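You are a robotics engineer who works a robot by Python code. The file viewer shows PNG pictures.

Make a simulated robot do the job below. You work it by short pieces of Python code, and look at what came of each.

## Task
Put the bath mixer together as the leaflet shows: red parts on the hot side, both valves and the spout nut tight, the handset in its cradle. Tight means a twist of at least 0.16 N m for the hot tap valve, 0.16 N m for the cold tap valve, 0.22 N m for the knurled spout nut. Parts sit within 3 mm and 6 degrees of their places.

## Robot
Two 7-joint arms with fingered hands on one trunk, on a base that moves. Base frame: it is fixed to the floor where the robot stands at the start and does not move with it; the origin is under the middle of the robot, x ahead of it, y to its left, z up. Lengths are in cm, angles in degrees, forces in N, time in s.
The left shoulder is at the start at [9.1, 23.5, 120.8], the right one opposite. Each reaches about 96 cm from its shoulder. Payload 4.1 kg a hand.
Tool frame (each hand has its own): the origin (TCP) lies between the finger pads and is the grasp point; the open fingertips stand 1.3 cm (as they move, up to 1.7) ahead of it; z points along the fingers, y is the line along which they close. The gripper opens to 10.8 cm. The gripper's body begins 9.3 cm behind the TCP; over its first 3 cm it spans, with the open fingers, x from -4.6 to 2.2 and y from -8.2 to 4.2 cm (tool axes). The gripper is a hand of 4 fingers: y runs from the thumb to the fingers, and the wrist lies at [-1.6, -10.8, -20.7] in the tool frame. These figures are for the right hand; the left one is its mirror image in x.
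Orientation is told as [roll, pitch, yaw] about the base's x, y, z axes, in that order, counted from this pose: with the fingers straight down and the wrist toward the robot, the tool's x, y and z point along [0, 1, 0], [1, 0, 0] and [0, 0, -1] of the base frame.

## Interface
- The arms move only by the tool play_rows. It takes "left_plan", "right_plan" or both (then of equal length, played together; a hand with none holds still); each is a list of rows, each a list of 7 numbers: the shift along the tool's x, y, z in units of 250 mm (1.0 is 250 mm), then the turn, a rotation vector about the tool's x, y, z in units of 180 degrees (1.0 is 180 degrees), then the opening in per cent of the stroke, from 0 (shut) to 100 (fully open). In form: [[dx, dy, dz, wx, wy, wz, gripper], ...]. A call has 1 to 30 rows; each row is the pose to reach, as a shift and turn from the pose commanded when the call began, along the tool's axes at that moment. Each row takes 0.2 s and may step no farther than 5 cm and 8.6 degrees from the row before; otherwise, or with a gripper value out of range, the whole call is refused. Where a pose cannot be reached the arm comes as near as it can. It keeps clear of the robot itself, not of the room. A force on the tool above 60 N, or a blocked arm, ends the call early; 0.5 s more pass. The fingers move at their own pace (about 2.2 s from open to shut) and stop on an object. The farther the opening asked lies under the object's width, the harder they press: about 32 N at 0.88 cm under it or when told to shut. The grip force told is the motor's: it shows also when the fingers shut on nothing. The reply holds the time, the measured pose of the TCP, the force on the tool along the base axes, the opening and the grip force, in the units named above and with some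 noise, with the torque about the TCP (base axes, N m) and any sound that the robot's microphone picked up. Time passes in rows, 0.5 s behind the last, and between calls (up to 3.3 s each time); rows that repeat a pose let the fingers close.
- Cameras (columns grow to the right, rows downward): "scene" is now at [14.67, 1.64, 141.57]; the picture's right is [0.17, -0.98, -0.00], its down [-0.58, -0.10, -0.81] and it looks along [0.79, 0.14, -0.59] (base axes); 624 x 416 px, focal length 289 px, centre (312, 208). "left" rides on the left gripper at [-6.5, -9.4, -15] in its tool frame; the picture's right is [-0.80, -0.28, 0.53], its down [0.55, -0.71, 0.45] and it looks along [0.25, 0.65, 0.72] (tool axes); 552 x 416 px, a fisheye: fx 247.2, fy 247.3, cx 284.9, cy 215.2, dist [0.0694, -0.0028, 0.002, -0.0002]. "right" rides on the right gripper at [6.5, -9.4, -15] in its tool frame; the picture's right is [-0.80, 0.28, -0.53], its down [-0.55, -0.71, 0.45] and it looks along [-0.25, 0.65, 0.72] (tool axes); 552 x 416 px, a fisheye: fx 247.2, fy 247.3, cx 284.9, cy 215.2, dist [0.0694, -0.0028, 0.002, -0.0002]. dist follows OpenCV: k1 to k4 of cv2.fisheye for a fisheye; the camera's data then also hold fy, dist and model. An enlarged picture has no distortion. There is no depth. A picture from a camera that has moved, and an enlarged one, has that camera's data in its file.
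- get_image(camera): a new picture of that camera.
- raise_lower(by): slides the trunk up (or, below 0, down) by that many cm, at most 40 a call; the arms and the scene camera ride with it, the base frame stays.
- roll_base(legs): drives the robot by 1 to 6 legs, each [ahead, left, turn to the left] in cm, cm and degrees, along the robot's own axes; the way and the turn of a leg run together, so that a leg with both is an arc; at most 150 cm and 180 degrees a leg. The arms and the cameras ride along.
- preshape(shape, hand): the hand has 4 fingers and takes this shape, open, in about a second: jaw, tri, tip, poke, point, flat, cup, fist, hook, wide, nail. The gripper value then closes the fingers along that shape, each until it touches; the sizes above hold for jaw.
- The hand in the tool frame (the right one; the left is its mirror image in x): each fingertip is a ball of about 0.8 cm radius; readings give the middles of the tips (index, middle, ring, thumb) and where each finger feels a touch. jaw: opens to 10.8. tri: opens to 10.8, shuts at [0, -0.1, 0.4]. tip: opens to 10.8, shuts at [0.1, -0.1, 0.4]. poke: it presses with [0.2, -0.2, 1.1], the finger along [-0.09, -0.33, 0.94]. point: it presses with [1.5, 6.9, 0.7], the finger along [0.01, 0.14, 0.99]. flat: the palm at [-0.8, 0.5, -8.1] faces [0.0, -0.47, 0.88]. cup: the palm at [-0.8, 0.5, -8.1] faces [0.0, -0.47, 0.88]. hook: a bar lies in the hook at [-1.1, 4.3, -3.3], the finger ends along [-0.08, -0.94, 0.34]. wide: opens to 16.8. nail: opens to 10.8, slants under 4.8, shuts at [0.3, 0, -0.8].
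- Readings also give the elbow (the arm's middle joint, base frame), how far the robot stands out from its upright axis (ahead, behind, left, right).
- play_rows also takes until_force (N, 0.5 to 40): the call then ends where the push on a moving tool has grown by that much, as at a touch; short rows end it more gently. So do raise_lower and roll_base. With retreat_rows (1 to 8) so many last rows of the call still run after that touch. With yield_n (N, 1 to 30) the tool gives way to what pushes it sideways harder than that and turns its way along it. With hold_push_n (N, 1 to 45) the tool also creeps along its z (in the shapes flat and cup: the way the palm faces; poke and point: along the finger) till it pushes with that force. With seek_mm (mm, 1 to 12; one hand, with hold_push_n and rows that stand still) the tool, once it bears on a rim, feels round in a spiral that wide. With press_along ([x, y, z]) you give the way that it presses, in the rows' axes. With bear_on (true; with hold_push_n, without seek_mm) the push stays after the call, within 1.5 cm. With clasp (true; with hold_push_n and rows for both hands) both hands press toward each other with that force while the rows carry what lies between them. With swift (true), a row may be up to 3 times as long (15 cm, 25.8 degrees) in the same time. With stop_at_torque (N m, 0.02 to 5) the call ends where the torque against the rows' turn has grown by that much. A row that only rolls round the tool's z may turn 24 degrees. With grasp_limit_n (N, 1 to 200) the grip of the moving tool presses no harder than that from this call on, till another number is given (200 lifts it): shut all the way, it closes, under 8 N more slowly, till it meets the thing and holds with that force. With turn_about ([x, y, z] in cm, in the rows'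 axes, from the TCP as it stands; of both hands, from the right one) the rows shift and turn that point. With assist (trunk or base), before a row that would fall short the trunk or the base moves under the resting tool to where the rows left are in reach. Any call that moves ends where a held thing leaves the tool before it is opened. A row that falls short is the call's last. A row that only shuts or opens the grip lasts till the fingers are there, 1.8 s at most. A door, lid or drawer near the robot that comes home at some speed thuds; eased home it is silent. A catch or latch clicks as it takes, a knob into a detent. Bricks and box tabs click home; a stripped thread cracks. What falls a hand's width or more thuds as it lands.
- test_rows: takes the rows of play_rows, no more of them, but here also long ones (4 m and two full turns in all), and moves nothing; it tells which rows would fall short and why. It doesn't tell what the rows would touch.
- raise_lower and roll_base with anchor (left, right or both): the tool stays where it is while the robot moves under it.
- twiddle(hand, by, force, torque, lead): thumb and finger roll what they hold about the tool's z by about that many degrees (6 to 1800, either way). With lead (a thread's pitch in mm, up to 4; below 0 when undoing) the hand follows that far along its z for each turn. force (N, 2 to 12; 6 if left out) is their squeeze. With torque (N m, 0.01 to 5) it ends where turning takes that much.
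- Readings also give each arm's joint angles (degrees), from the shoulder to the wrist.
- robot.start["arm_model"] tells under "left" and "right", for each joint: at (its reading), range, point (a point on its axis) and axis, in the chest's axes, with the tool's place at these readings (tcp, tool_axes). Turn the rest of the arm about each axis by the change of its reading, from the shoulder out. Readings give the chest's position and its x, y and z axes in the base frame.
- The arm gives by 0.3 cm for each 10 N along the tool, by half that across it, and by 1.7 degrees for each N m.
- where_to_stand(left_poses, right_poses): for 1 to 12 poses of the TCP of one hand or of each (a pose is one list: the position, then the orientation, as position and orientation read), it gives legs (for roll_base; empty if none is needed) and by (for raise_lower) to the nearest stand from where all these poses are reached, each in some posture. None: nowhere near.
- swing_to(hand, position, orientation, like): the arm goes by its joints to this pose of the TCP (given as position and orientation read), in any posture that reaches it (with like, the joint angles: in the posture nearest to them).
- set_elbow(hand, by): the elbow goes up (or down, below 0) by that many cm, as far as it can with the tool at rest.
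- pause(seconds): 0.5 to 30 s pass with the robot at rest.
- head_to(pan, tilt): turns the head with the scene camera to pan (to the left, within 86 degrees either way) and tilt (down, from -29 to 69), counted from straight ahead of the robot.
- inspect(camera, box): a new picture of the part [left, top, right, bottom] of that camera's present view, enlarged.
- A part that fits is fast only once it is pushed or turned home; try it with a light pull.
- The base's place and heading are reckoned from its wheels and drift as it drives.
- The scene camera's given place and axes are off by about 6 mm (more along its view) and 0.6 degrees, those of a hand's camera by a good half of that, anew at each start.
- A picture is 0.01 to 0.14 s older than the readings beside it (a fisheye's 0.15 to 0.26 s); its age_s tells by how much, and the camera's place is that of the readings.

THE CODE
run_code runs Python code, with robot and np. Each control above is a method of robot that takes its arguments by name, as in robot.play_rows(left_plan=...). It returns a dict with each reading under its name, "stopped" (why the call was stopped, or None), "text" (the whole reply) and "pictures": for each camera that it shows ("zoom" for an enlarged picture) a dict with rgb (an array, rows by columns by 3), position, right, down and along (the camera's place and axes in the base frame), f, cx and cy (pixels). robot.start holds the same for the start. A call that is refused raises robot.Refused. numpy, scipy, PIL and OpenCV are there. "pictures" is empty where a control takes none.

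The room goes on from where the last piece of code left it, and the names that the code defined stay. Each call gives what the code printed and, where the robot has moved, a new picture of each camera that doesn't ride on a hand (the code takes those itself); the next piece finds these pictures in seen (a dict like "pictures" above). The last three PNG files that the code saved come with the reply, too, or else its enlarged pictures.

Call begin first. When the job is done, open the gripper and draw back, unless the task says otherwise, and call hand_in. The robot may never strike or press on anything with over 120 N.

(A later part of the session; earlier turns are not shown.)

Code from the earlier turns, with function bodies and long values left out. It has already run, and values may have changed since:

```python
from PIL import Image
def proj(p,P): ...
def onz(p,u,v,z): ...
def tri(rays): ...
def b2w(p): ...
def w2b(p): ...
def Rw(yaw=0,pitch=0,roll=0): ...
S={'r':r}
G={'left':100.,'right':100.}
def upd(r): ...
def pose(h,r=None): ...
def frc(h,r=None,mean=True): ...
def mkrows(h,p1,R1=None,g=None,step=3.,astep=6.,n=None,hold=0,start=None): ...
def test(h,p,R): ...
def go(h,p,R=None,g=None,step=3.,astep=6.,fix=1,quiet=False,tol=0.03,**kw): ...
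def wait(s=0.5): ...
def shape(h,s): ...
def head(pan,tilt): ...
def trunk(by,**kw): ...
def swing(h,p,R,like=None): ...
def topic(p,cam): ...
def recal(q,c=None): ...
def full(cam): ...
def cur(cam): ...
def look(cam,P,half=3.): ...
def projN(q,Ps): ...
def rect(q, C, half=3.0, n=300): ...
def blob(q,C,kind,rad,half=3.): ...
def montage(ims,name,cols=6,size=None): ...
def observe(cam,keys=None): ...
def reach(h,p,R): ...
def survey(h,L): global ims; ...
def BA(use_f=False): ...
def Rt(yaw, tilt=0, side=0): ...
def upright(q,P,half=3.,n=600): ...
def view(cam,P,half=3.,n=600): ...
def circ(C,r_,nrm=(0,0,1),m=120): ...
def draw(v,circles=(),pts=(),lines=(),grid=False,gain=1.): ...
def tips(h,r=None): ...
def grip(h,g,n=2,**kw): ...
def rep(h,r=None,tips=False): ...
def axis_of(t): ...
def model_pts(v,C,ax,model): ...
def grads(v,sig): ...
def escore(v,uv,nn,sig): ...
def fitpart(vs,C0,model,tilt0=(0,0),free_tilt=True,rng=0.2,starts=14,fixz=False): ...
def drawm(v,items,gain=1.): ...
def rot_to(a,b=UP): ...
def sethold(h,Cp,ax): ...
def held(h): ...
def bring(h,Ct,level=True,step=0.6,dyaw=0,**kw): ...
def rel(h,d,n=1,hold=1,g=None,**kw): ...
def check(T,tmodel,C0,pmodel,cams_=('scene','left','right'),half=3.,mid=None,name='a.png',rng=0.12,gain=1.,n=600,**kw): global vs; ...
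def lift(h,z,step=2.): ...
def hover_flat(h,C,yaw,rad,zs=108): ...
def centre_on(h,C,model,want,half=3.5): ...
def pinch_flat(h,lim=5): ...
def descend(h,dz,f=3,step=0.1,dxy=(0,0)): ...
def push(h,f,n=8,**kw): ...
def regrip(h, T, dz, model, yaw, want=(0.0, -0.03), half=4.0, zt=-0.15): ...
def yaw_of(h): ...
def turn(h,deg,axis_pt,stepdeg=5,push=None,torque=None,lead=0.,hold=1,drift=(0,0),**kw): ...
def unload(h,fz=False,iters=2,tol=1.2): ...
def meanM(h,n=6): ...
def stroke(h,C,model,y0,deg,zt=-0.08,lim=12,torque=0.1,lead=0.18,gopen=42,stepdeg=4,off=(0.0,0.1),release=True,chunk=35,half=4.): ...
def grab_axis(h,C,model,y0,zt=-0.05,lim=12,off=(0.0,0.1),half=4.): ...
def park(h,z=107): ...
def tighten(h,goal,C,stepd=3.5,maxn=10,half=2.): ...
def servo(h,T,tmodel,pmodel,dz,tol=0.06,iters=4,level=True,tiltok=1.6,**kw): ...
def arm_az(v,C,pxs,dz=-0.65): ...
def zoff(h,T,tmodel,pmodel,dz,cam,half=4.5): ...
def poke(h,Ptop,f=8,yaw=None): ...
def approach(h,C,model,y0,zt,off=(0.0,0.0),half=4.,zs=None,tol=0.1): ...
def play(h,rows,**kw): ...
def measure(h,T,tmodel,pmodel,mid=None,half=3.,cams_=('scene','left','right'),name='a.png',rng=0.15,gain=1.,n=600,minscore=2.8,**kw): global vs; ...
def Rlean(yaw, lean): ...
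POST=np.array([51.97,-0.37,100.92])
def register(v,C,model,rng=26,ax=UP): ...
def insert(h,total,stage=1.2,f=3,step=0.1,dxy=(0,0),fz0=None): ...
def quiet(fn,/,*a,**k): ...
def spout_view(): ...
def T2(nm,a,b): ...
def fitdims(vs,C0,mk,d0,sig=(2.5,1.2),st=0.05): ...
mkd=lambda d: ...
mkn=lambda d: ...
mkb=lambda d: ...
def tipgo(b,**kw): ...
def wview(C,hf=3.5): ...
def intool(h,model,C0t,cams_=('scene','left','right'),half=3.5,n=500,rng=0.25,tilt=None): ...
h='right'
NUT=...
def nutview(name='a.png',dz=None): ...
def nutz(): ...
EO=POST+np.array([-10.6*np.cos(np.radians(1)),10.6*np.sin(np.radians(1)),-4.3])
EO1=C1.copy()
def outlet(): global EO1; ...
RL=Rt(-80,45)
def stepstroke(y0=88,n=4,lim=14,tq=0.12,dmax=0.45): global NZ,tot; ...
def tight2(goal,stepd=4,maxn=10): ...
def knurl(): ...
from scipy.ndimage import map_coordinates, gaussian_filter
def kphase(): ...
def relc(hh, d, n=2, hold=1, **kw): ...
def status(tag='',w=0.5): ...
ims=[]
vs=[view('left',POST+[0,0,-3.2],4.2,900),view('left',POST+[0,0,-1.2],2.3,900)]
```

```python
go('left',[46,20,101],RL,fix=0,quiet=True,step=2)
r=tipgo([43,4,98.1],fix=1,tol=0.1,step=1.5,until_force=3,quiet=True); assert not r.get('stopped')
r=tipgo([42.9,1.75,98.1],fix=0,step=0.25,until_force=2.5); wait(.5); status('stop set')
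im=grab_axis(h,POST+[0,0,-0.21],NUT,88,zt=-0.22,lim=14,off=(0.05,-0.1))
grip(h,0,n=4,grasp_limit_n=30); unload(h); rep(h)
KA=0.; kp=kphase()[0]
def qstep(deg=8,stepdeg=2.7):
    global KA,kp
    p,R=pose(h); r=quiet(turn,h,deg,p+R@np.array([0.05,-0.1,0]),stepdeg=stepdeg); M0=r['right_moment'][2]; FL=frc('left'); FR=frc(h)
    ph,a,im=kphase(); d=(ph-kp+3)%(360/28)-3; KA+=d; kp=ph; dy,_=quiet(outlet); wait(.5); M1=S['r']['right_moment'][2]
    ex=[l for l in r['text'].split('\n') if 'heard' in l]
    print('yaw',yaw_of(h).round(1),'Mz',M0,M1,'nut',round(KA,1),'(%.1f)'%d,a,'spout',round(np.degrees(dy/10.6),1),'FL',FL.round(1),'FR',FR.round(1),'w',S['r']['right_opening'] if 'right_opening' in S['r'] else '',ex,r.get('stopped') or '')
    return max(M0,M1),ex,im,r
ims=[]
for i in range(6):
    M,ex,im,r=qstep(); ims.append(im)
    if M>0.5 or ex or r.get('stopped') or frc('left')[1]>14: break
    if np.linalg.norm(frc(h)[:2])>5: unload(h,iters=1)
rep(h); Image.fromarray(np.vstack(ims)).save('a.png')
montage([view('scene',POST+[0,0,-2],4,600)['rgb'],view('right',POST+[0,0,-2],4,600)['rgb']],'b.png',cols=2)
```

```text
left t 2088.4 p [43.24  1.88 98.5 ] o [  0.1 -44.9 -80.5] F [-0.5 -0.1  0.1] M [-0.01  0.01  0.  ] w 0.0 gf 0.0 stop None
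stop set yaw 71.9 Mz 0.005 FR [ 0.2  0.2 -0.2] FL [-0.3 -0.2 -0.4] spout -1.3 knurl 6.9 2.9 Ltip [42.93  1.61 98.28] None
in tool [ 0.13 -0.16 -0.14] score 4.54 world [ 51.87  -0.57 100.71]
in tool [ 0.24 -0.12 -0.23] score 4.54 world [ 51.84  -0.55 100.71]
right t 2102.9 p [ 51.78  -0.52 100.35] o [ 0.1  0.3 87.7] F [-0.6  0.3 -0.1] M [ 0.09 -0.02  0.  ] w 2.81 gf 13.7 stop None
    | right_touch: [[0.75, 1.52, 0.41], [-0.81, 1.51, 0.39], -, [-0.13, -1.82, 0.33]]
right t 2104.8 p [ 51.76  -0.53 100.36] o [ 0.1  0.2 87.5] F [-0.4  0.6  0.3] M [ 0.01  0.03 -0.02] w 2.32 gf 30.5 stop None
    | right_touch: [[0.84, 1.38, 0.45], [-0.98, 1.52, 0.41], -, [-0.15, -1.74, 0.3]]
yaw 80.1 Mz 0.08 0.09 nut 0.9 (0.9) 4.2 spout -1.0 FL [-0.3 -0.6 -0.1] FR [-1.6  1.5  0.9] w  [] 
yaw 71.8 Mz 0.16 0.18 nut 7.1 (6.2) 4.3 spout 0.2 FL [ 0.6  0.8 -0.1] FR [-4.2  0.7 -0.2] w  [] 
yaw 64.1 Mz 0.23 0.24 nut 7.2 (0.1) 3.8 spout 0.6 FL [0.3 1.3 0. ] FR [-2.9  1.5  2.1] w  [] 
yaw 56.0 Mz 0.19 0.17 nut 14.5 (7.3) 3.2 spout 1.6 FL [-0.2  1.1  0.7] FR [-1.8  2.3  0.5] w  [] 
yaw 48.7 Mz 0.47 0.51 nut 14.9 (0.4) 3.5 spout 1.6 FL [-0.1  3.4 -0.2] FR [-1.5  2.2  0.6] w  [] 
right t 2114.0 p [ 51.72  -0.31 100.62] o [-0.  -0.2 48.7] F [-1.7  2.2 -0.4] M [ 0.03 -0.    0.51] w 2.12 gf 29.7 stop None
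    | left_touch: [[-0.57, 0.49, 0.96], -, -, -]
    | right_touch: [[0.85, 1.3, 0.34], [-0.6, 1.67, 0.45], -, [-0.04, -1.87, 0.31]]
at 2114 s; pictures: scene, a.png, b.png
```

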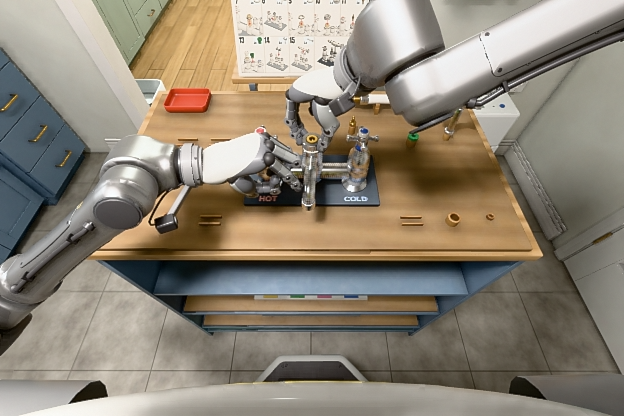

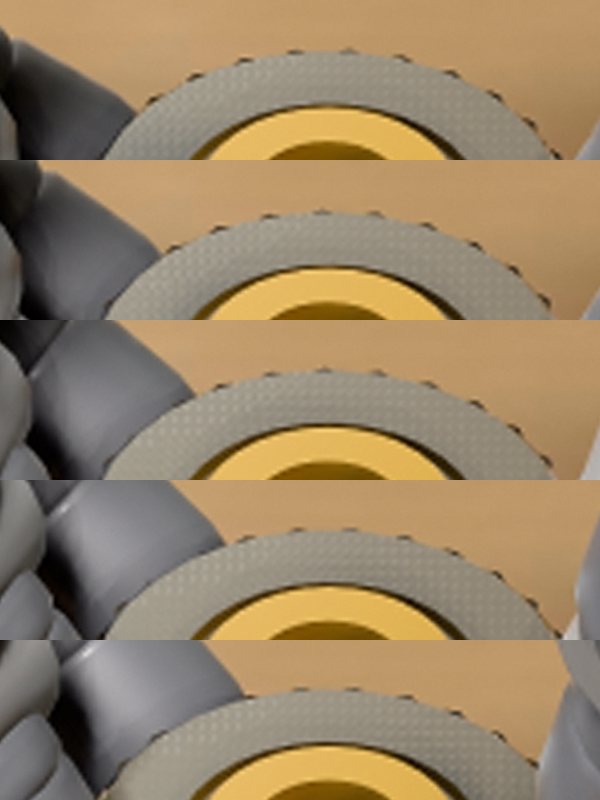

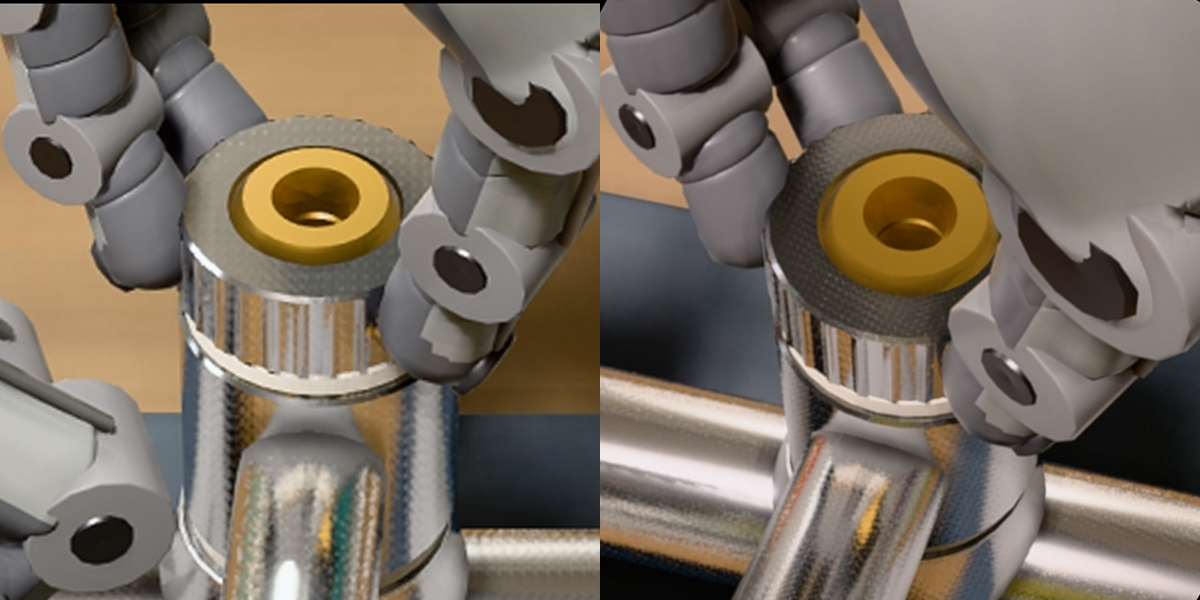

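```python
status('loaded')
relc('left',[0,0.5,0],n=3); status('stop -0.5')
relc('left',[0,0.5,0],n=3); status('stop -1.0'); status('',w=2); rep(h)
```

```text
loaded yaw 48.7 Mz 0.465 FR [-1.7  2.3  0. ] FL [-0.2  4.   0. ] spout 1.4 knurl 7.5 3.7 Ltip [42.99  1.91 98.24] [[-0.53, 0.54, 1.0], None, None, None]
stop -0.5 yaw 48.3 Mz 0.275 FR [-3.6  3.8  0.2] FL [ 0.5  1.8 -0.1] spout 2.6 knurl 1.5 5.4 Ltip [42.94  2.06 98.21] None
stop -1.0 yaw 47.9 Mz -0.025 FR [-1.5  3.1  0.4] FL [ 0.1  0.2 -0.1] spout 2.7 knurl 11.7 5.8 Ltip [42.9   2.73 98.07] None
 yaw 47.9 Mz 0.005 FR [-1.7  3.4  0.3] FL [-0.  -0.   0.1] spout 2.6 knurl 11.9 5.9 Ltip [42.9   2.73 98.08] None
right t 2124.2 p [ 51.71  -0.33 100.49] o [-0.1 -0.1 47.9] F [-1.7  3.4  0.3] M [ 0.03 -0.01  0.  ] w 2.17 gf 29.9 stop None
    | right_touch: [[0.87, 1.37, 0.36], [-0.77, 1.52, 0.42], -, [-0.1, -1.8, 0.29]]
at 2124 s; pictures: scene, 3327_zoom.png, 3332_zoom.png, 3333_zoom.png
```

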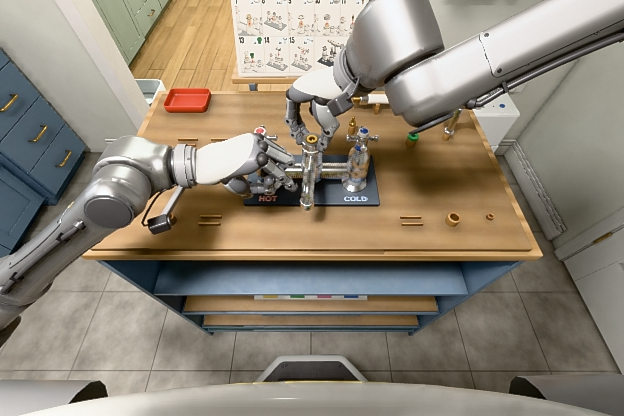

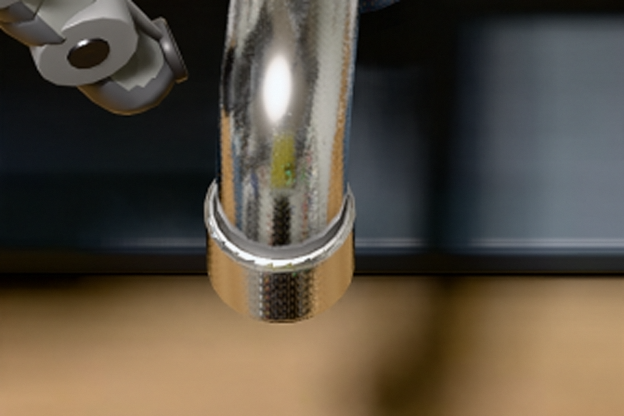

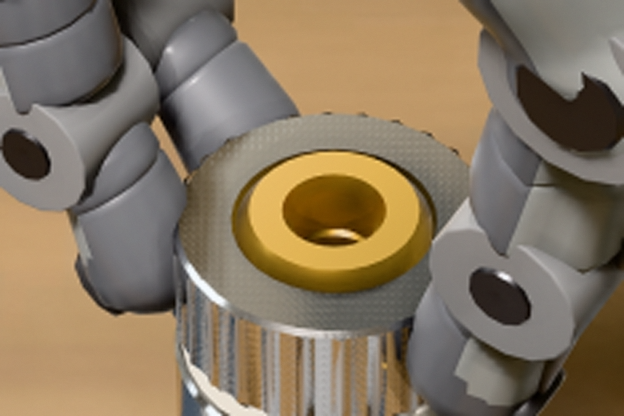

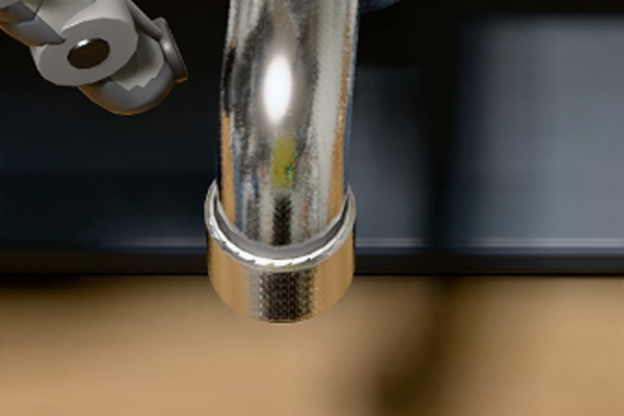

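```python
HEARD=[]
def upd(r):
    if 'left_position' in r: S['r']=r
    for ln in r.get('text','').split('\n'):
        if ln.startswith('heard'): HEARD.append((r['time_s'],ln)); import sys; print('   !!',ln,r['time_s'],file=sys.__stdout__ if False else sys.stdout)
    return r
relc('left',[0,-0.55,0],n=3); status('stop')
kp=kphase()[0]; KA=32.; ims=[]
for i in range(5):
    M,ex,im,r=qstep(6,2); ims.append(im)
    if M>0.42 or ex or r.get('stopped') or frc('left')[1]>14: break
    if np.linalg.norm(frc(h)[:2])>5: unload(h,iters=1)
rep(h); print(HEARD); Image.fromarray(np.vstack(ims)).save('a.png')
```

```text
stop yaw 47.9 Mz 0.015 FR [-1.7  3.   0.3] FL [-0.2 -0.2  0.2] spout 2.6 knurl 11.7 6.1 Ltip [42.93  2.12 98.07] None
yaw 42.4 Mz 0.31 0.32 nut 35.2 (3.2) 6.2 spout 3.2 FL [-0.  -0.1  0. ] FR [-0.3  1.2  0.5] w  [] 
yaw 36.5 Mz 0.36 0.38 nut 39.1 (3.9) 4.1 spout 4.3 FL [1.  1.1 0.5] FR [ 0.   1.3 -0.7] w  [] 
yaw 30.1 Mz 0.11 0.07 nut 40.1 (1.0) 8.6 spout 3.9 FL [0.1 3.7 0.3] FR [-2.8  8.4 -0.3] w  [] 
yaw 24.1 Mz 0.26 0.07 nut 41.6 (1.5) 7.1 spout 2.9 FL [0.2 2.6 0.9] FR [-0.6  9.6 -0.1] w  [] 
yaw 18.5 Mz 0.28 0.22 nut 43.3 (1.7) 5.7 spout 3.8 FL [ 0.1  0.2 -0.2] FR [-1.7  6.1  0.6] w  [] 
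right t 2140.3 p [ 51.58   0.13 100.59] o [ 0.2  0.1 18.5] F [-2.3  7.2  0.4] M [0.02 0.01 0.29] w 2.11 gf 29.9 stop None
    | left_touch: [[-0.55, 0.34, 1.01], -, -, -]
    | right_touch: [[0.55, 1.17, 0.36], [-0.49, 1.85, 0.41], -, [-0.25, -1.6, 0.16]]
[]
at 2140 s; pictures: scene, a.png
```

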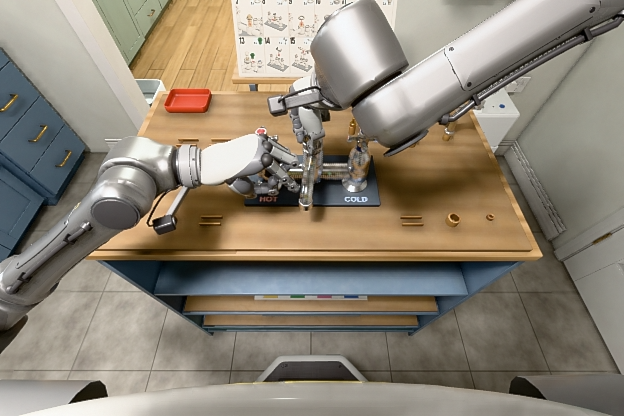

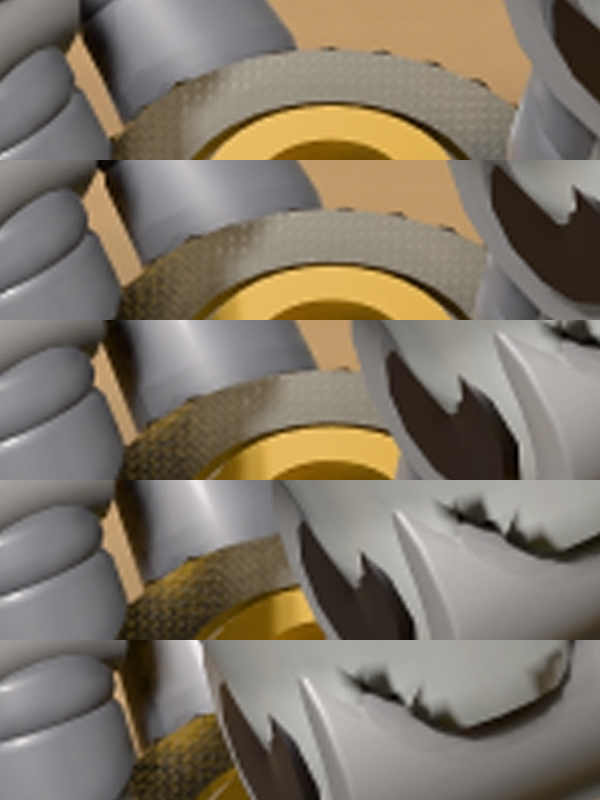

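```python
grip(h,45,n=4); wait(1); status('open')
im=grab_axis(h,POST+[0,0,-0.23],NUT,90,zt=-0.2,lim=14,off=(0.05,-0.1))
grip(h,0,n=4,grasp_limit_n=30); unload(h); rep(h); status('gripped')
kp=kphase()[0]; KA=0.; ims=[]
for i in range(8):
    M,ex,im,r=qstep(4,1.4); ims.append(im)
    if M>0.48 or ex or r.get('stopped') or frc('left')[1]>14: break
    if np.linalg.norm(frc(h)[:2])>4: unload(h,iters=1)
rep(h); print(HEARD); Image.fromarray(np.vstack(ims)).save('a.png')
```

```text
open yaw 18.5 Mz 0.015 FR [ 0.2  0.  -0.1] FL [-0.6  2.7 -0. ] spout 2.6 knurl 3.5 5.8 Ltip [43.08  2.01 98.18] None
in tool [-0.05 -0.21  0.02] score 4.51 world [ 51.9   -0.58 100.69]
in tool [ 0.15  0.   -0.24] score 4.61 world [ 51.85  -0.61 100.69]
right t 2155.5 p [ 51.89  -0.43 100.61] o [ 0.1 -0.2 89.8] F [-0.2  0.4 -0.1] M [0.03 0.02 0.02] w 2.84 gf 10.0 stop None
    | right_touch: [[0.68, 1.31, 0.4], [-0.8, 1.36, 0.35], -, [-0.13, -2.02, 0.38]]
right t 2157.4 p [ 51.91  -0.43 100.64] o [ 0.1 -0.2 89.7] F [-0.2  0.  -0.1] M [ 0.06  0.03 -0.1 ] w 2.13 gf 30.1 stop None
    | right_touch: [[0.77, 1.32, 0.41], [-0.79, 1.5, 0.51], -, [-0.12, -1.95, 0.32]]
gripped yaw 89.7 Mz -0.03 FR [0.2 0.  0. ] FL [ 0.2 -0.2 -0.3] spout 2.2 knurl 5.5 4.0 Ltip [43.09  2.01 98.18] None
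yaw 86.0 Mz 0.01 0.02 nut 0.6 (0.6) 3.8 spout 2.3 FL [ 0.   0.1 -0.1] FR [2.1 0.4 1.8] w  [] 
yaw 82.3 Mz 0.26 0.21 nut 1.4 (0.8) 3.9 spout 2.8 FL [ 0.6  0.6 -0.1] FR [ 1.9 -3.   0.4] w  [] 
yaw 78.4 Mz 0.16 0.16 nut 3.7 (2.3) 3.7 spout 3.6 FL [0.7 1.4 0.5] FR [-2.2 -0.3 -0.6] w  [] 
yaw 74.8 Mz 0.43 0.4 nut 4.6 (0.9) 3.8 spout 3.9 FL [0.  2.5 0.4] FR [-3.2 -0.1 -0.2] w  [] 
yaw 70.6 Mz 0.52 0.38 nut 5.0 (0.4) 3.6 spout 3.9 FL [0.1 5.  0.3] FR [-3.2 -0.7 -0.3] w  [] 
right t 2168.0 p [ 51.75  -0.24 100.58] o [ 0.2 -0.2 70.6] F [-3.4  0.6 -0.3] M [ 0.12 -0.02  0.38] w 2.05 gf 30.4 stop None
    | left_touch: [[-0.53, 0.51, 0.98], -, -, -]
    | right_touch: [[0.74, 1.27, 0.39], [-0.59, 1.37, 0.53], -, [-0.05, -2.01, 0.34]]
[]
at 2168 s; pictures: scene, a.png
```

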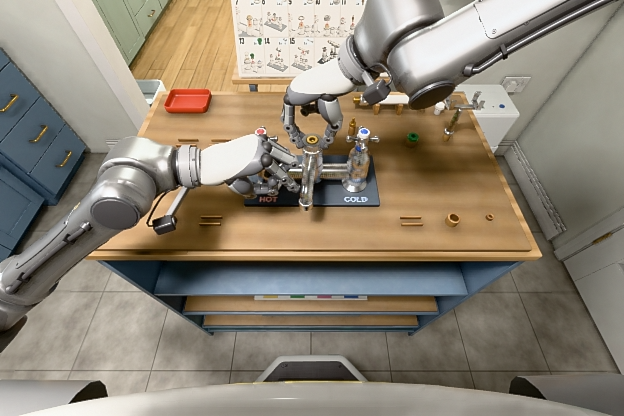

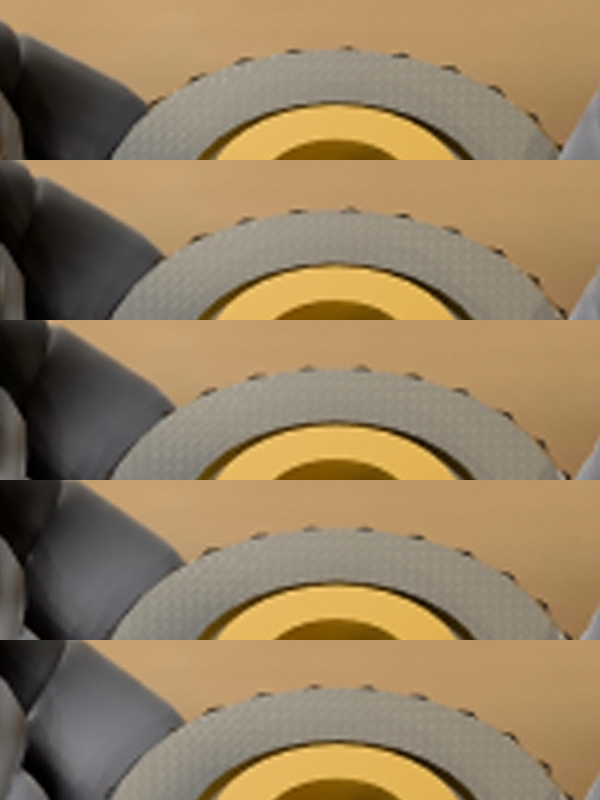

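```python
PTOP=[('rim',0.58,0,0),('rim',0.96,0,0)]
SH=np.zeros(3)
def kphase():
    global SH
    v=view('scene',POST+SH+[0,0,-0.2],2.2,600); g=v['rgb'].astype(float).mean(2)
    C1,a1,f=fitpart([v],POST+SH,PTOP,free_tilt=False,fixz=True,rng=0.12,starts=4)
    if f>3: SH=C1-POST
    C=POST+SH; th=np.radians(np.arange(-25.7,25.7,0.2)); cs=[]
    for rr in np.arange(1.72,1.95,0.015):
        P=np.stack([C[0]+rr*np.cos(th),C[1]+rr*np.sin(th),np.full(len(th),C[2]-0.23)],1); uv=projN(v,P)
        s=map_coordinates(g,[uv[:,1],uv[:,0]],order=1); s=s-np.polyval(np.polyfit(th,s,2),th); s=np.minimum(s,0)**2
        cs.append(np.mean(s*np.exp(-1j*28*th)))
    c=np.sum(cs); u=projN(v,C+[1.8,0,-0.23]).astype(int)
    im=np.roll(v['rgb'],(40-u[1],300-u[0]),(0,1))[:110]
    return round((np.degrees(np.angle(c))/28)%(360/28),1),round(abs(c)**.5,1),im
def spang():
    quiet(outlet); d=EO1-(POST+SH); return round(np.degrees(np.arctan2(d[1],-d[0]))-1,1)
def qstep(deg=4,stepdeg=1.4):
    global KA,kp
    p,R=pose(h); r=quiet(turn,h,deg,p+R@np.array([0.05,-0.1,0]),stepdeg=stepdeg); M0=r['right_moment'][2]; FL=frc('left'); FR=frc(h)
    ph,a,im=kphase(); d=(ph-kp+3)%(360/28)-3; KA+=d; kp=ph; sa=spang(); wait(.5); M1=S['r']['right_moment'][2]
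    print('yaw',yaw_of(h).round(1),'Mz',M0,M1,'nut',round(KA,1),'(%.1f)'%d,a,'spout',sa,'FL',FL.round(1),'FR',FR.round(1),r.get('stopped') or '')
    return max(M0,M1),sa,im,r
kp,a,im=kphase(); ims=[im]; KA=0.; print(SH,kp,spang())
relc('left',[0,3.2,0],n=6); wait(1); M,sa,im,r=qstep(0.01); ims.append(im)
for i in range(8):
    if np.linalg.norm(frc(h)[:2])>4: unload(h,iters=1)
    M,sa,im,r=qstep(4); ims.append(im)
    if M>0.45 or HEARD or r.get('stopped') or sa>20 or yaw_of(h)<42: break
rep(h); Image.fromarray(np.vstack(ims)).save('a.png')
```

```text
[-0.146 -0.266  0.   ] 7.9 5.8
yaw 70.5 Mz 0.23 0.2 nut 3.7 (3.7) 29.1 spout 7.9 FL [-0.1  0.3  0.3] FR [-5.   2.1 -0.8] 
yaw 66.8 Mz 0.48 0.43 nut 5.2 (1.5) 27.1 spout 9.1 FL [ 0.5 -0.1 -0.2] FR [-0.4  0.2  0.1] 
right t 2175.6 p [ 51.8   -0.29 100.56] o [ 0.2 -0.4 66.8] F [-0.1  0.9  0.2] M [ 0.12 -0.01  0.43] w 2.11 gf 30.5 stop None
    | right_touch: [[0.59, 1.28, 0.49], [-0.79, 1.44, 0.52], -, [-0.12, -2.04, 0.19]]
at 2176 s; pictures: scene, a.png
```

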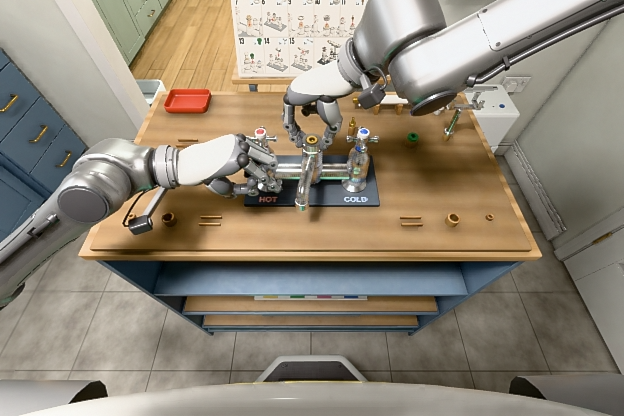

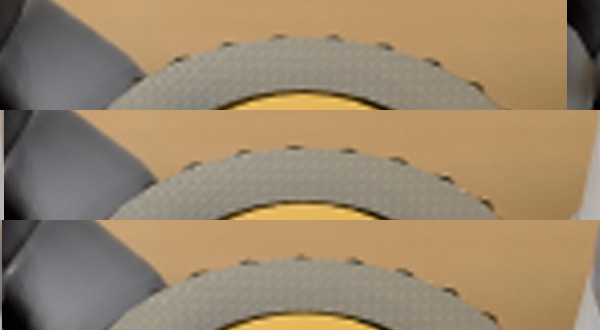

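```python
def hold_status():
    global KA,kp
    M=meanM(h,4); ph,a,im=kphase(); d=(ph-kp+3)%(360/28)-3; KA+=d; kp=ph
    print('  hold: Mz',M[2].round(3),'nut',round(KA,1),'spout',spang(),'FR',frc(h).round(1)); return M[2],im
ims=[]
for i in range(2): M,im=hold_status(); ims.append(im)
for i in range(6):
    if M>0.40: break
    M,sa,im,r=qstep(2.5 if M>0.25 else 4,1.0); M,im=hold_status(); ims.append(im)
    if HEARD or sa>20 or yaw_of(h)<42: break
    if np.linalg.norm(frc(h)[:2])>5: unload(h,iters=1)
rep(h); Image.fromarray(np.vstack(ims)).save('a.png')
```

```text
hold: Mz 0.365 nut 6.0 spout 10.4 FR [ 0.3  0.2 -0.3]
  hold: Mz 0.245 nut 6.3 spout 11.1 FR [ 1.1  0.3 -0. ]
yaw 62.5 Mz 0.35 0.35 nut 7.3 (1.0) 28.6 spout 11.7 FL [-0.1 -0.5 -0.9] FR [ 3.6  0.8 -0.1] 
  hold: Mz 0.31 nut 8.1 spout 12.4 FR [3.7 1.1 0.2]
yaw 60.3 Mz 0.46 0.42 nut 9.0 (0.9) 30.0 spout 12.9 FL [-0.2 -0.5 -0.2] FR [2.6 1.  0.5] 
  hold: Mz 0.445 nut 9.6 spout 14.3 FR [1.4 1.6 1.7]
right t 2187.6 p [ 51.91  -0.41 100.6 ] o [ 0.1 -0.4 60.4] F [1.4 1.6 1.7] M [ 0.07 -0.06  0.47] w 2.16 gf 30.1 stop None
    | right_touch: [[0.54, 1.34, 0.45], [-0.86, 1.37, 0.46], -, [-0.2, -2.0, 0.1]]
at 2188 s; pictures: scene, a.png
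```

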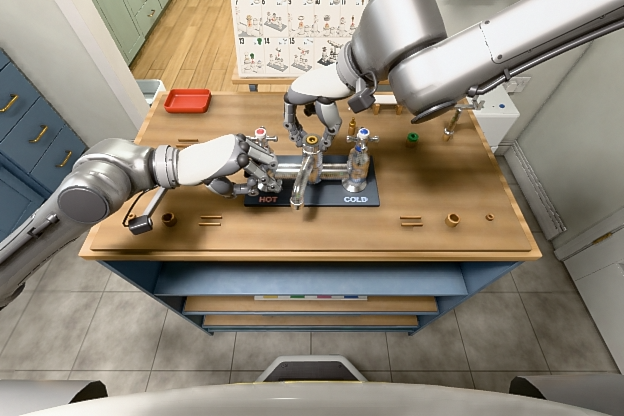

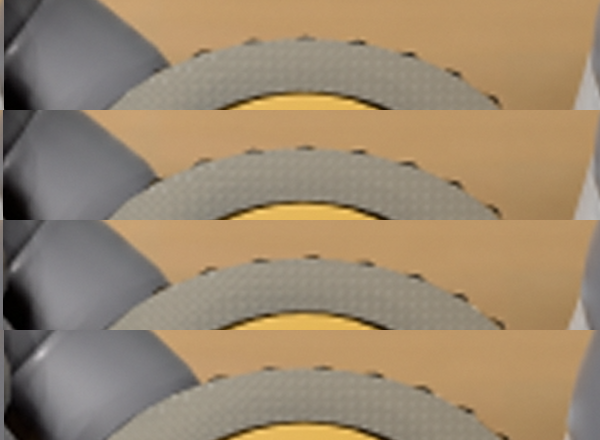

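```python
def st2(tag=''):
    global KA,kp
    FL=frc('left'); M=meanM(h,1); ph,a,im=kphase(); d=(ph-kp+6.4)%(360/28)-6.4; KA+=d; kp=ph; sa=spang()
    print(tag,'Mz',M[2].round(2),'nut',round(KA,1),'spout',sa,'FL',FL.round(1),frc('left').round(1),'FR',frc(h).round(1),'Ltip',tips('left')[0].round(2),'SH',SH.round(2)); return sa,im
sa,im=st2('start'); ims=[im]
tip=tips('left')[0]; ty=POST[1]+SH[1]+9.1*np.tan(np.radians(sa+1))+2.15
r=tipgo([42.9,ty,98.15],fix=0,step=0.3,until_force=2,quiet=True); sa,im=st2('near')
for i in range(14):
    r=relc('left',[0,-0.3,0],n=3); sa,im=st2(); ims.append(im)
    if r.get('stopped') or frc('left')[1]>20 or sa<1.0 or HEARD: break
Image.fromarray(np.vstack(ims)).save('a.png')
```

```text
start Mz 0.44 nut 9.9 spout 14.6 FL [ 0.1 -0.4  0.2] [-0.2  0.4  0.4] FR [0.6 1.7 2. ] Ltip [42.96  5.45 98.25] SH [-0.15 -0.28  0.  ]
near Mz 0.39 nut 10.2 spout 15.6 FL [0.1 0.1 0.5] [ 0.2  0.1 -0.3] FR [0.7 2.3 2.1] Ltip [42.87  3.93 98.38] SH [-0.15 -0.28  0.  ]
 Mz 0.26 nut 11.8 spout 16.1 FL [-0.2  1.9 -0.7] [ 0.2  1.6 -0.2] FR [0.2 1.8 1.3] Ltip [42.84  3.74 98.17] SH [-0.13 -0.28  0.  ]
 Mz 0.25 nut 11.2 spout 15.3 FL [-1.1  5.8  0.1] [-1.2  5.7 -0.1] FR [0.8 0.5 1. ] Ltip [42.94  3.52 98.2 ] SH [-0.14 -0.28  0.  ]
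 Mz 0.38 nut 10.0 spout 13.6 FL [-1.8  8.1  1. ] [-2.6  8.8  0.3] FR [ 0.2  0.9 -0.3] Ltip [42.82  3.52 98.12] SH [-0.14 -0.28  0.  ]
 Mz 0.52 nut 8.7 spout 11.3 FL [-1.1  9.6 -0.4] [-0.9 10.4 -0.1] FR [-0.4  0.3 -0.4] Ltip [43.06  3.16 98.41] SH [-0.12 -0.3   0.  ]
 Mz 0.51 nut 7.6 spout 9.0 FL [-2.2 11.4 -0.8] [-1.6 10.3  0.2] FR [-0.8  0.4  0. ] Ltip [43.01  2.71 98.21] SH [-0.14 -0.29  0.  ]
 Mz -0.07 nut 5.3 spout 5.8 FL [-1.2  8.2  0.6] [-0.7  6.9  0.1] FR [-5.9  4.3 -0.3] Ltip [43.11  2.13 98.18] SH [-0.12 -0.31  0.  ]
 Mz 0.05 nut 3.6 spout 3.4 FL [-0.3  4.7  0.8] [-0.5  4.8 -0. ] FR [-5.5  4.3 -0.4] Ltip [43.    1.93 98.48] SH [-0.12 -0.31  0.  ]
 Mz 0.08 nut 2.0 spout 1.8 FL [0.2 5.  0.1] [ 0.4  4.9 -0.5] FR [-6.1  4.3 -0.5] Ltip [43.01  1.68 98.24] SH [-0.12 -0.32  0.  ]
 Mz 0.18 nut 0.7 spout -0.0 FL [0.5 6.2 0.7] [-0.4  5.3  0.2] FR [-6.9  4.   0. ] Ltip [42.95  1.23 98.31] SH [-0.12 -0.32  0.  ]
at 2206 s; pictures: scene, a.png
```

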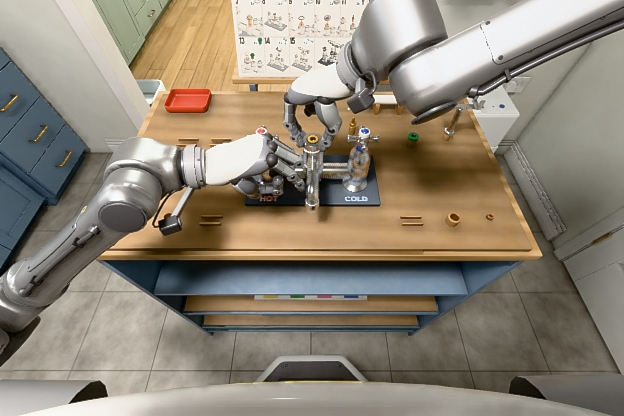

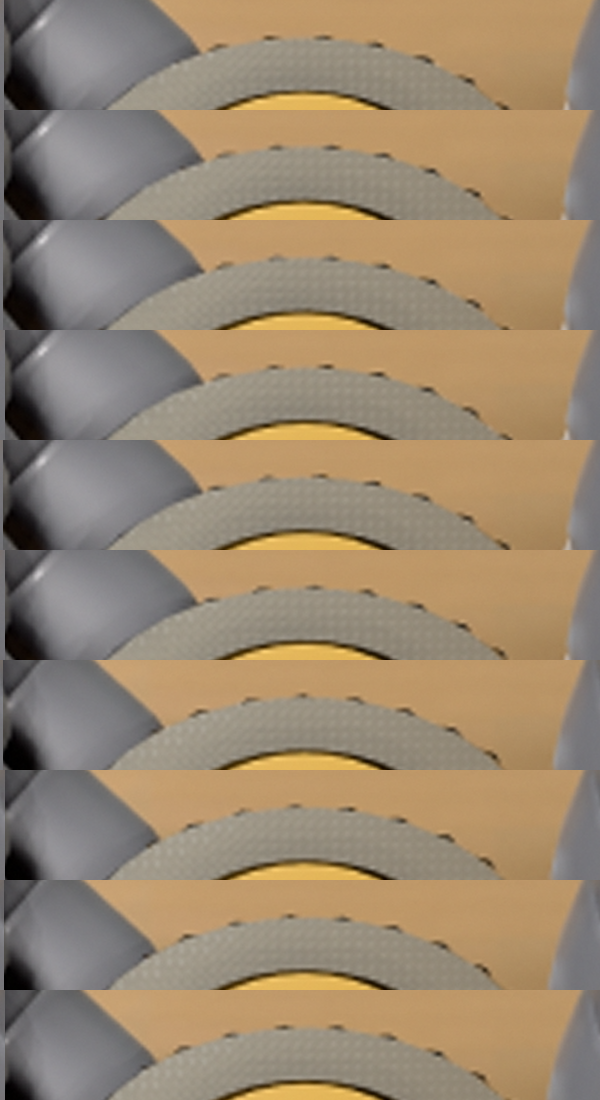

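```python
def regrip(y0=90,zt=-0.2,N=30):
    grip(h,45,n=4); wait(.5)
    quiet(grab_axis,h,POST+SH+[0,0,-0.23],NUT,y0,zt=zt,lim=14,off=(0.05,-0.1))
    grip(h,0,n=4,grasp_limit_n=N); unload(h)
LOG=[]
def creep(goal=0.38,n=14,ymin=40):
    global KA,kp
    M=meanM(h,1)[2]; ims=[]
    for i in range(n):
        dd=float(np.clip((goal-M)*14,0,4))
        if dd>0.7:
            p,R=pose(h); quiet(turn,h,dd,p+R@np.array([0.05,-0.1,0]),stepdeg=1.2)
        Ms=[];Fs=[]
        for k in range(5): r=wait(.5); Ms.append(r['right_moment'][2]); Fs.append(frc('left'))
        M=np.mean(Ms[2:]); FL=np.mean(Fs,0); ph,a,im=kphase(); d=(ph-kp+5)%(360/28)-5; KA+=d; kp=ph; sa=spang(); FR=frc(h)
        TL=0.091*FL[1]+0.012*FL[0]
        print('t',S['r']['time_s'],'yaw',yaw_of(h).round(1),'Mz %.2f TL %.2f diff %.2f'%(np.mean(Ms),TL,np.mean(Ms)-TL),'nut',round(KA,1),'spout',sa,'FR',FR.round(1)); LOG.append((S['r']['time_s'],np.mean(Ms),TL,KA,sa))
        if HEARD or yaw_of(h)<ymin or np.linalg.norm(FR[:2])>7: break
        if np.linalg.norm(FR[:2])>3.5: unload(h,iters=1)
regrip(); rep(h); st2('gripped'); creep(n=16); rep(h)
```

```text
right t 2225.1 p [ 52.41  -0.49 100.74] o [-0.1 -0.3 89.9] F [ 4.8  0.9 -0.6] M [ 0.12 -0.07 -0.01] w 2.07 gf 29.3 stop None
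    | right_touch: [[1.06, 1.5, 0.47], [-0.41, 1.25, 0.96], -, [0.11, -1.87, 0.25]]
gripped Mz -0.01 nut -0.8 spout -1.6 FL [-0.2  0.   0.1] [-0.2  0.1  0.1] FR [4.8 1.3 0. ] Ltip [42.94  1.06 98.08] SH [-0.13 -0.33  0.  ]
t 2230.2 yaw 86.1 Mz 0.11 TL 0.04 diff 0.07 nut -4.7 spout -0.4 FR [ 9.   1.7 -0.2]
right t 2230.2 p [ 52.73  -0.51 100.82] o [-0.3 -0.4 86.1] F [ 9.   1.7 -0.2] M [ 0.05 -0.03 -0.08] w 2.0 gf 30.0 stop None
    | right_touch: [[0.82, 1.48, 0.41], [-0.47, 0.85, 0.6], -, [0.08, -1.77, 0.21]]
at 2230 s; pictures: scene, 3568_zoom.png, 3577_zoom.png, 3578_zoom.png
```

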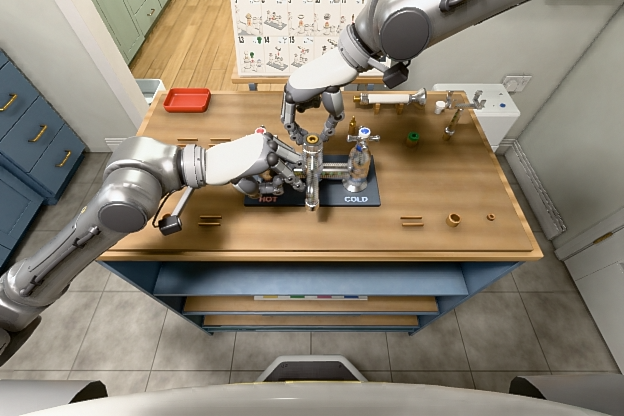

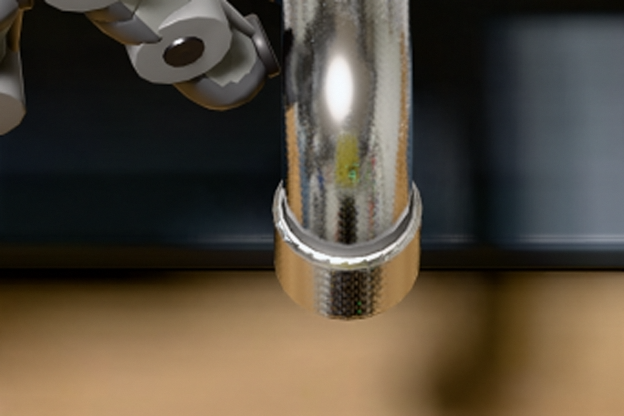

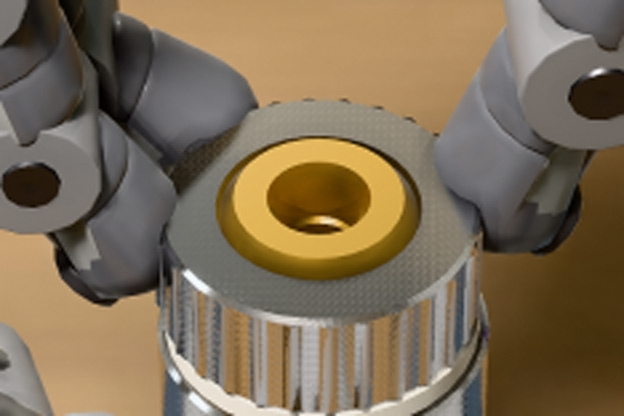

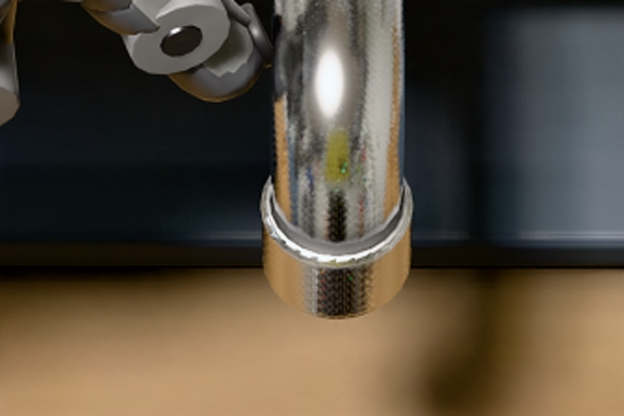

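```python
grip(h,45,n=4); wait(.5); st2('open')
def regrip(y0=90,zt=-0.35,N=28):
    if G[h]<40: grip(h,45,n=4); wait(.5)
    C=POST+SH+[0,0,-0.23]; R=Rw(y0); off=np.array([0.05,-0.1,0]); c=C+[0,0,zt]-R@off
    r=go(h,c,R,astep=6,fix=1,tol=0.1,quiet=True,until_force=6); assert not r.get('stopped')
    for i in range(4):
        wait(.5); d,im=quiet(centre_on,h,C,NUT,off[:2],half=4); dz=c[2]-pose(h)[0][2]
        if np.linalg.norm(d)<0.1 and abs(dz)<0.12: break
        rel(h,np.clip(d,-.3,.3)*0.6+[0,0,dz*0.6])
    grip(h,0,n=9,grasp_limit_n=12); grip(h,0,n=4,grasp_limit_n=N); wait(.5); rep(h); return im
im=regrip(); st2('gripped')
montage([im,view('right',POST+SH+[0,0,-1],4,600)['rgb'],view('scene',POST+SH+[0,0,-1],4,600)['rgb']],'a.png',cols=3)
```

```text
open Mz -0.01 nut 1.5 spout -1.1 FL [-0.1  0.6  0.3] [-0.3  1.1 -0.4] FR [ 0.1 -0.5 -0.1] Ltip [43.16  1.27 98.27] SH [-0.13 -0.33  0.  ]
right t 2243.6 p [ 51.79  -0.49 100.31] o [ 0.   0.  90.1] F [-1.5  0.   0.2] M [ 0.01 -0.   -0.01] w 2.55 gf 19.4 stop None
    | right_touch: [[0.69, 1.28, 0.42], [-0.87, 1.36, 0.4], -, [-0.25, -1.96, 0.28]]
gripped Mz 0.0 nut 1.5 spout -1.2 FL [ 0.1  0.4 -0.4] [-0.2  0.2 -0. ] FR [-1.5  0.   0.2] Ltip [43.05  1.31 98.16] SH [-0.14 -0.33  0.  ]
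at 2244 s; pictures: scene, a.png
```

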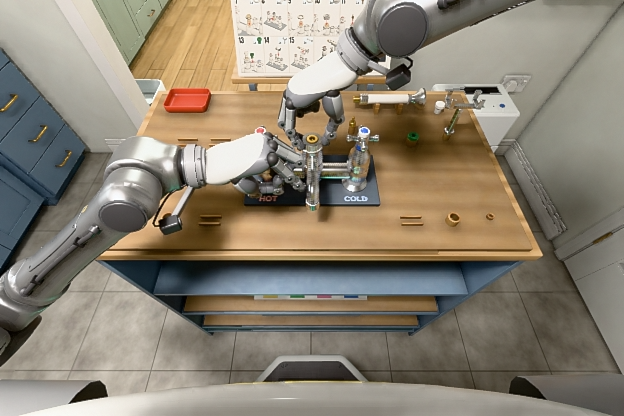

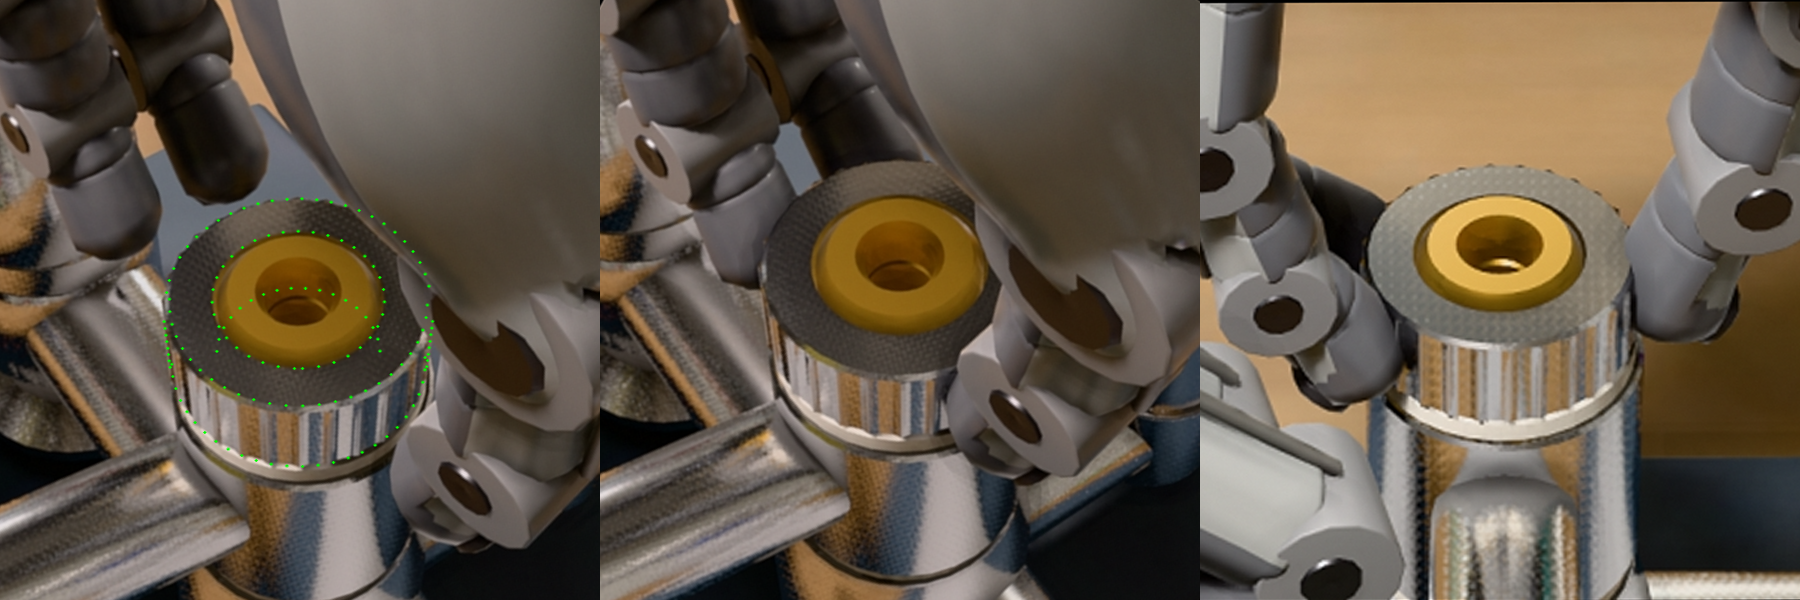

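```python
wait(1); print(S['r']['right_grip_force']); creep(goal=0.38,n=18); rep(h)
```

```text
19.8
t 2249.7 yaw 86.2 Mz -0.01 TL 0.00 diff -0.01 nut 1.5 spout -1.2 FR [-2.9 -0.2  0.7]
t 2253.8 yaw 82.2 Mz 0.15 TL 0.00 diff 0.15 nut 2.2 spout -0.8 FR [1.5 1.5 0.2]
t 2257.7 yaw 78.9 Mz 0.11 TL 0.04 diff 0.07 nut 2.7 spout -0.4 FR [-0.8  0.8  0.2]
t 2261.7 yaw 75.5 Mz 0.17 TL 0.07 diff 0.10 nut 3.7 spout -0.1 FR [3.3 0.5 0.4]
t 2265.6 yaw 72.2 Mz 0.17 TL 0.14 diff 0.03 nut 3.0 spout -1.4 FR [-2.2 -2.6  6.7]
t 2269.7 yaw 68.6 Mz 0.19 TL 0.04 diff 0.15 nut 4.2 spout -1.2 FR [-0.3 -2.5 10.6]
t 2273.8 yaw 65.6 Mz 0.10 TL 0.03 diff 0.07 nut 8.9 spout -0.7 FR [4.9 0.7 6.6]
t 2279.3 yaw 61.1 Mz -0.08 TL 0.03 diff -0.11 nut 10.7 spout -0.7 FR [ 6.7 -0.   7.4]
t 2285.0 yaw 57.5 Mz -0.05 TL 0.01 diff -0.06 nut 7.9 spout -2.3 FR [ 0.9 -0.4  0.4]
t 2288.2 yaw 57.5 Mz 0.00 TL -0.01 diff 0.01 nut 8.6 spout -6.1 FR [ 0.4 -0.4 -0. ]
t 2292.3 yaw 53.5 Mz 0.01 TL 0.01 diff 0.00 nut 6.4 spout -5.9 FR [ 0.4  0.1 -0.4]
t 2296.3 yaw 49.3 Mz -0.01 TL -0.01 diff -0.00 nut 6.4 spout -5.8 FR [ 0.3  0.2 -0.2]
t 2300.4 yaw 45.7 Mz 0.01 TL 0.01 diff 0.00 nut 2.5 spout -5.9 FR [0.4 0.2 0. ]
t 2304.4 yaw 41.6 Mz -0.01 TL -0.01 diff -0.00 nut 8.8 spout -5.9 FR [0.2 0.  0.2]
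t 2308.5 yaw 37.5 Mz -0.00 TL -0.02 diff 0.02 nut 6.9 spout -5.6 FR [0.3 0.2 0.3]
right t 2308.5 p [ 52.17  -0.62 100.45] o [-0.6  0.  37.5] F [0.3 0.2 0.3] M [-0.01  0.   -0.01] w 0.03 gf 27.9 stop None
at 2308 s; pictures: scene, 3741_zoom.png, 3749_zoom.png, 3750_zoom.png
```

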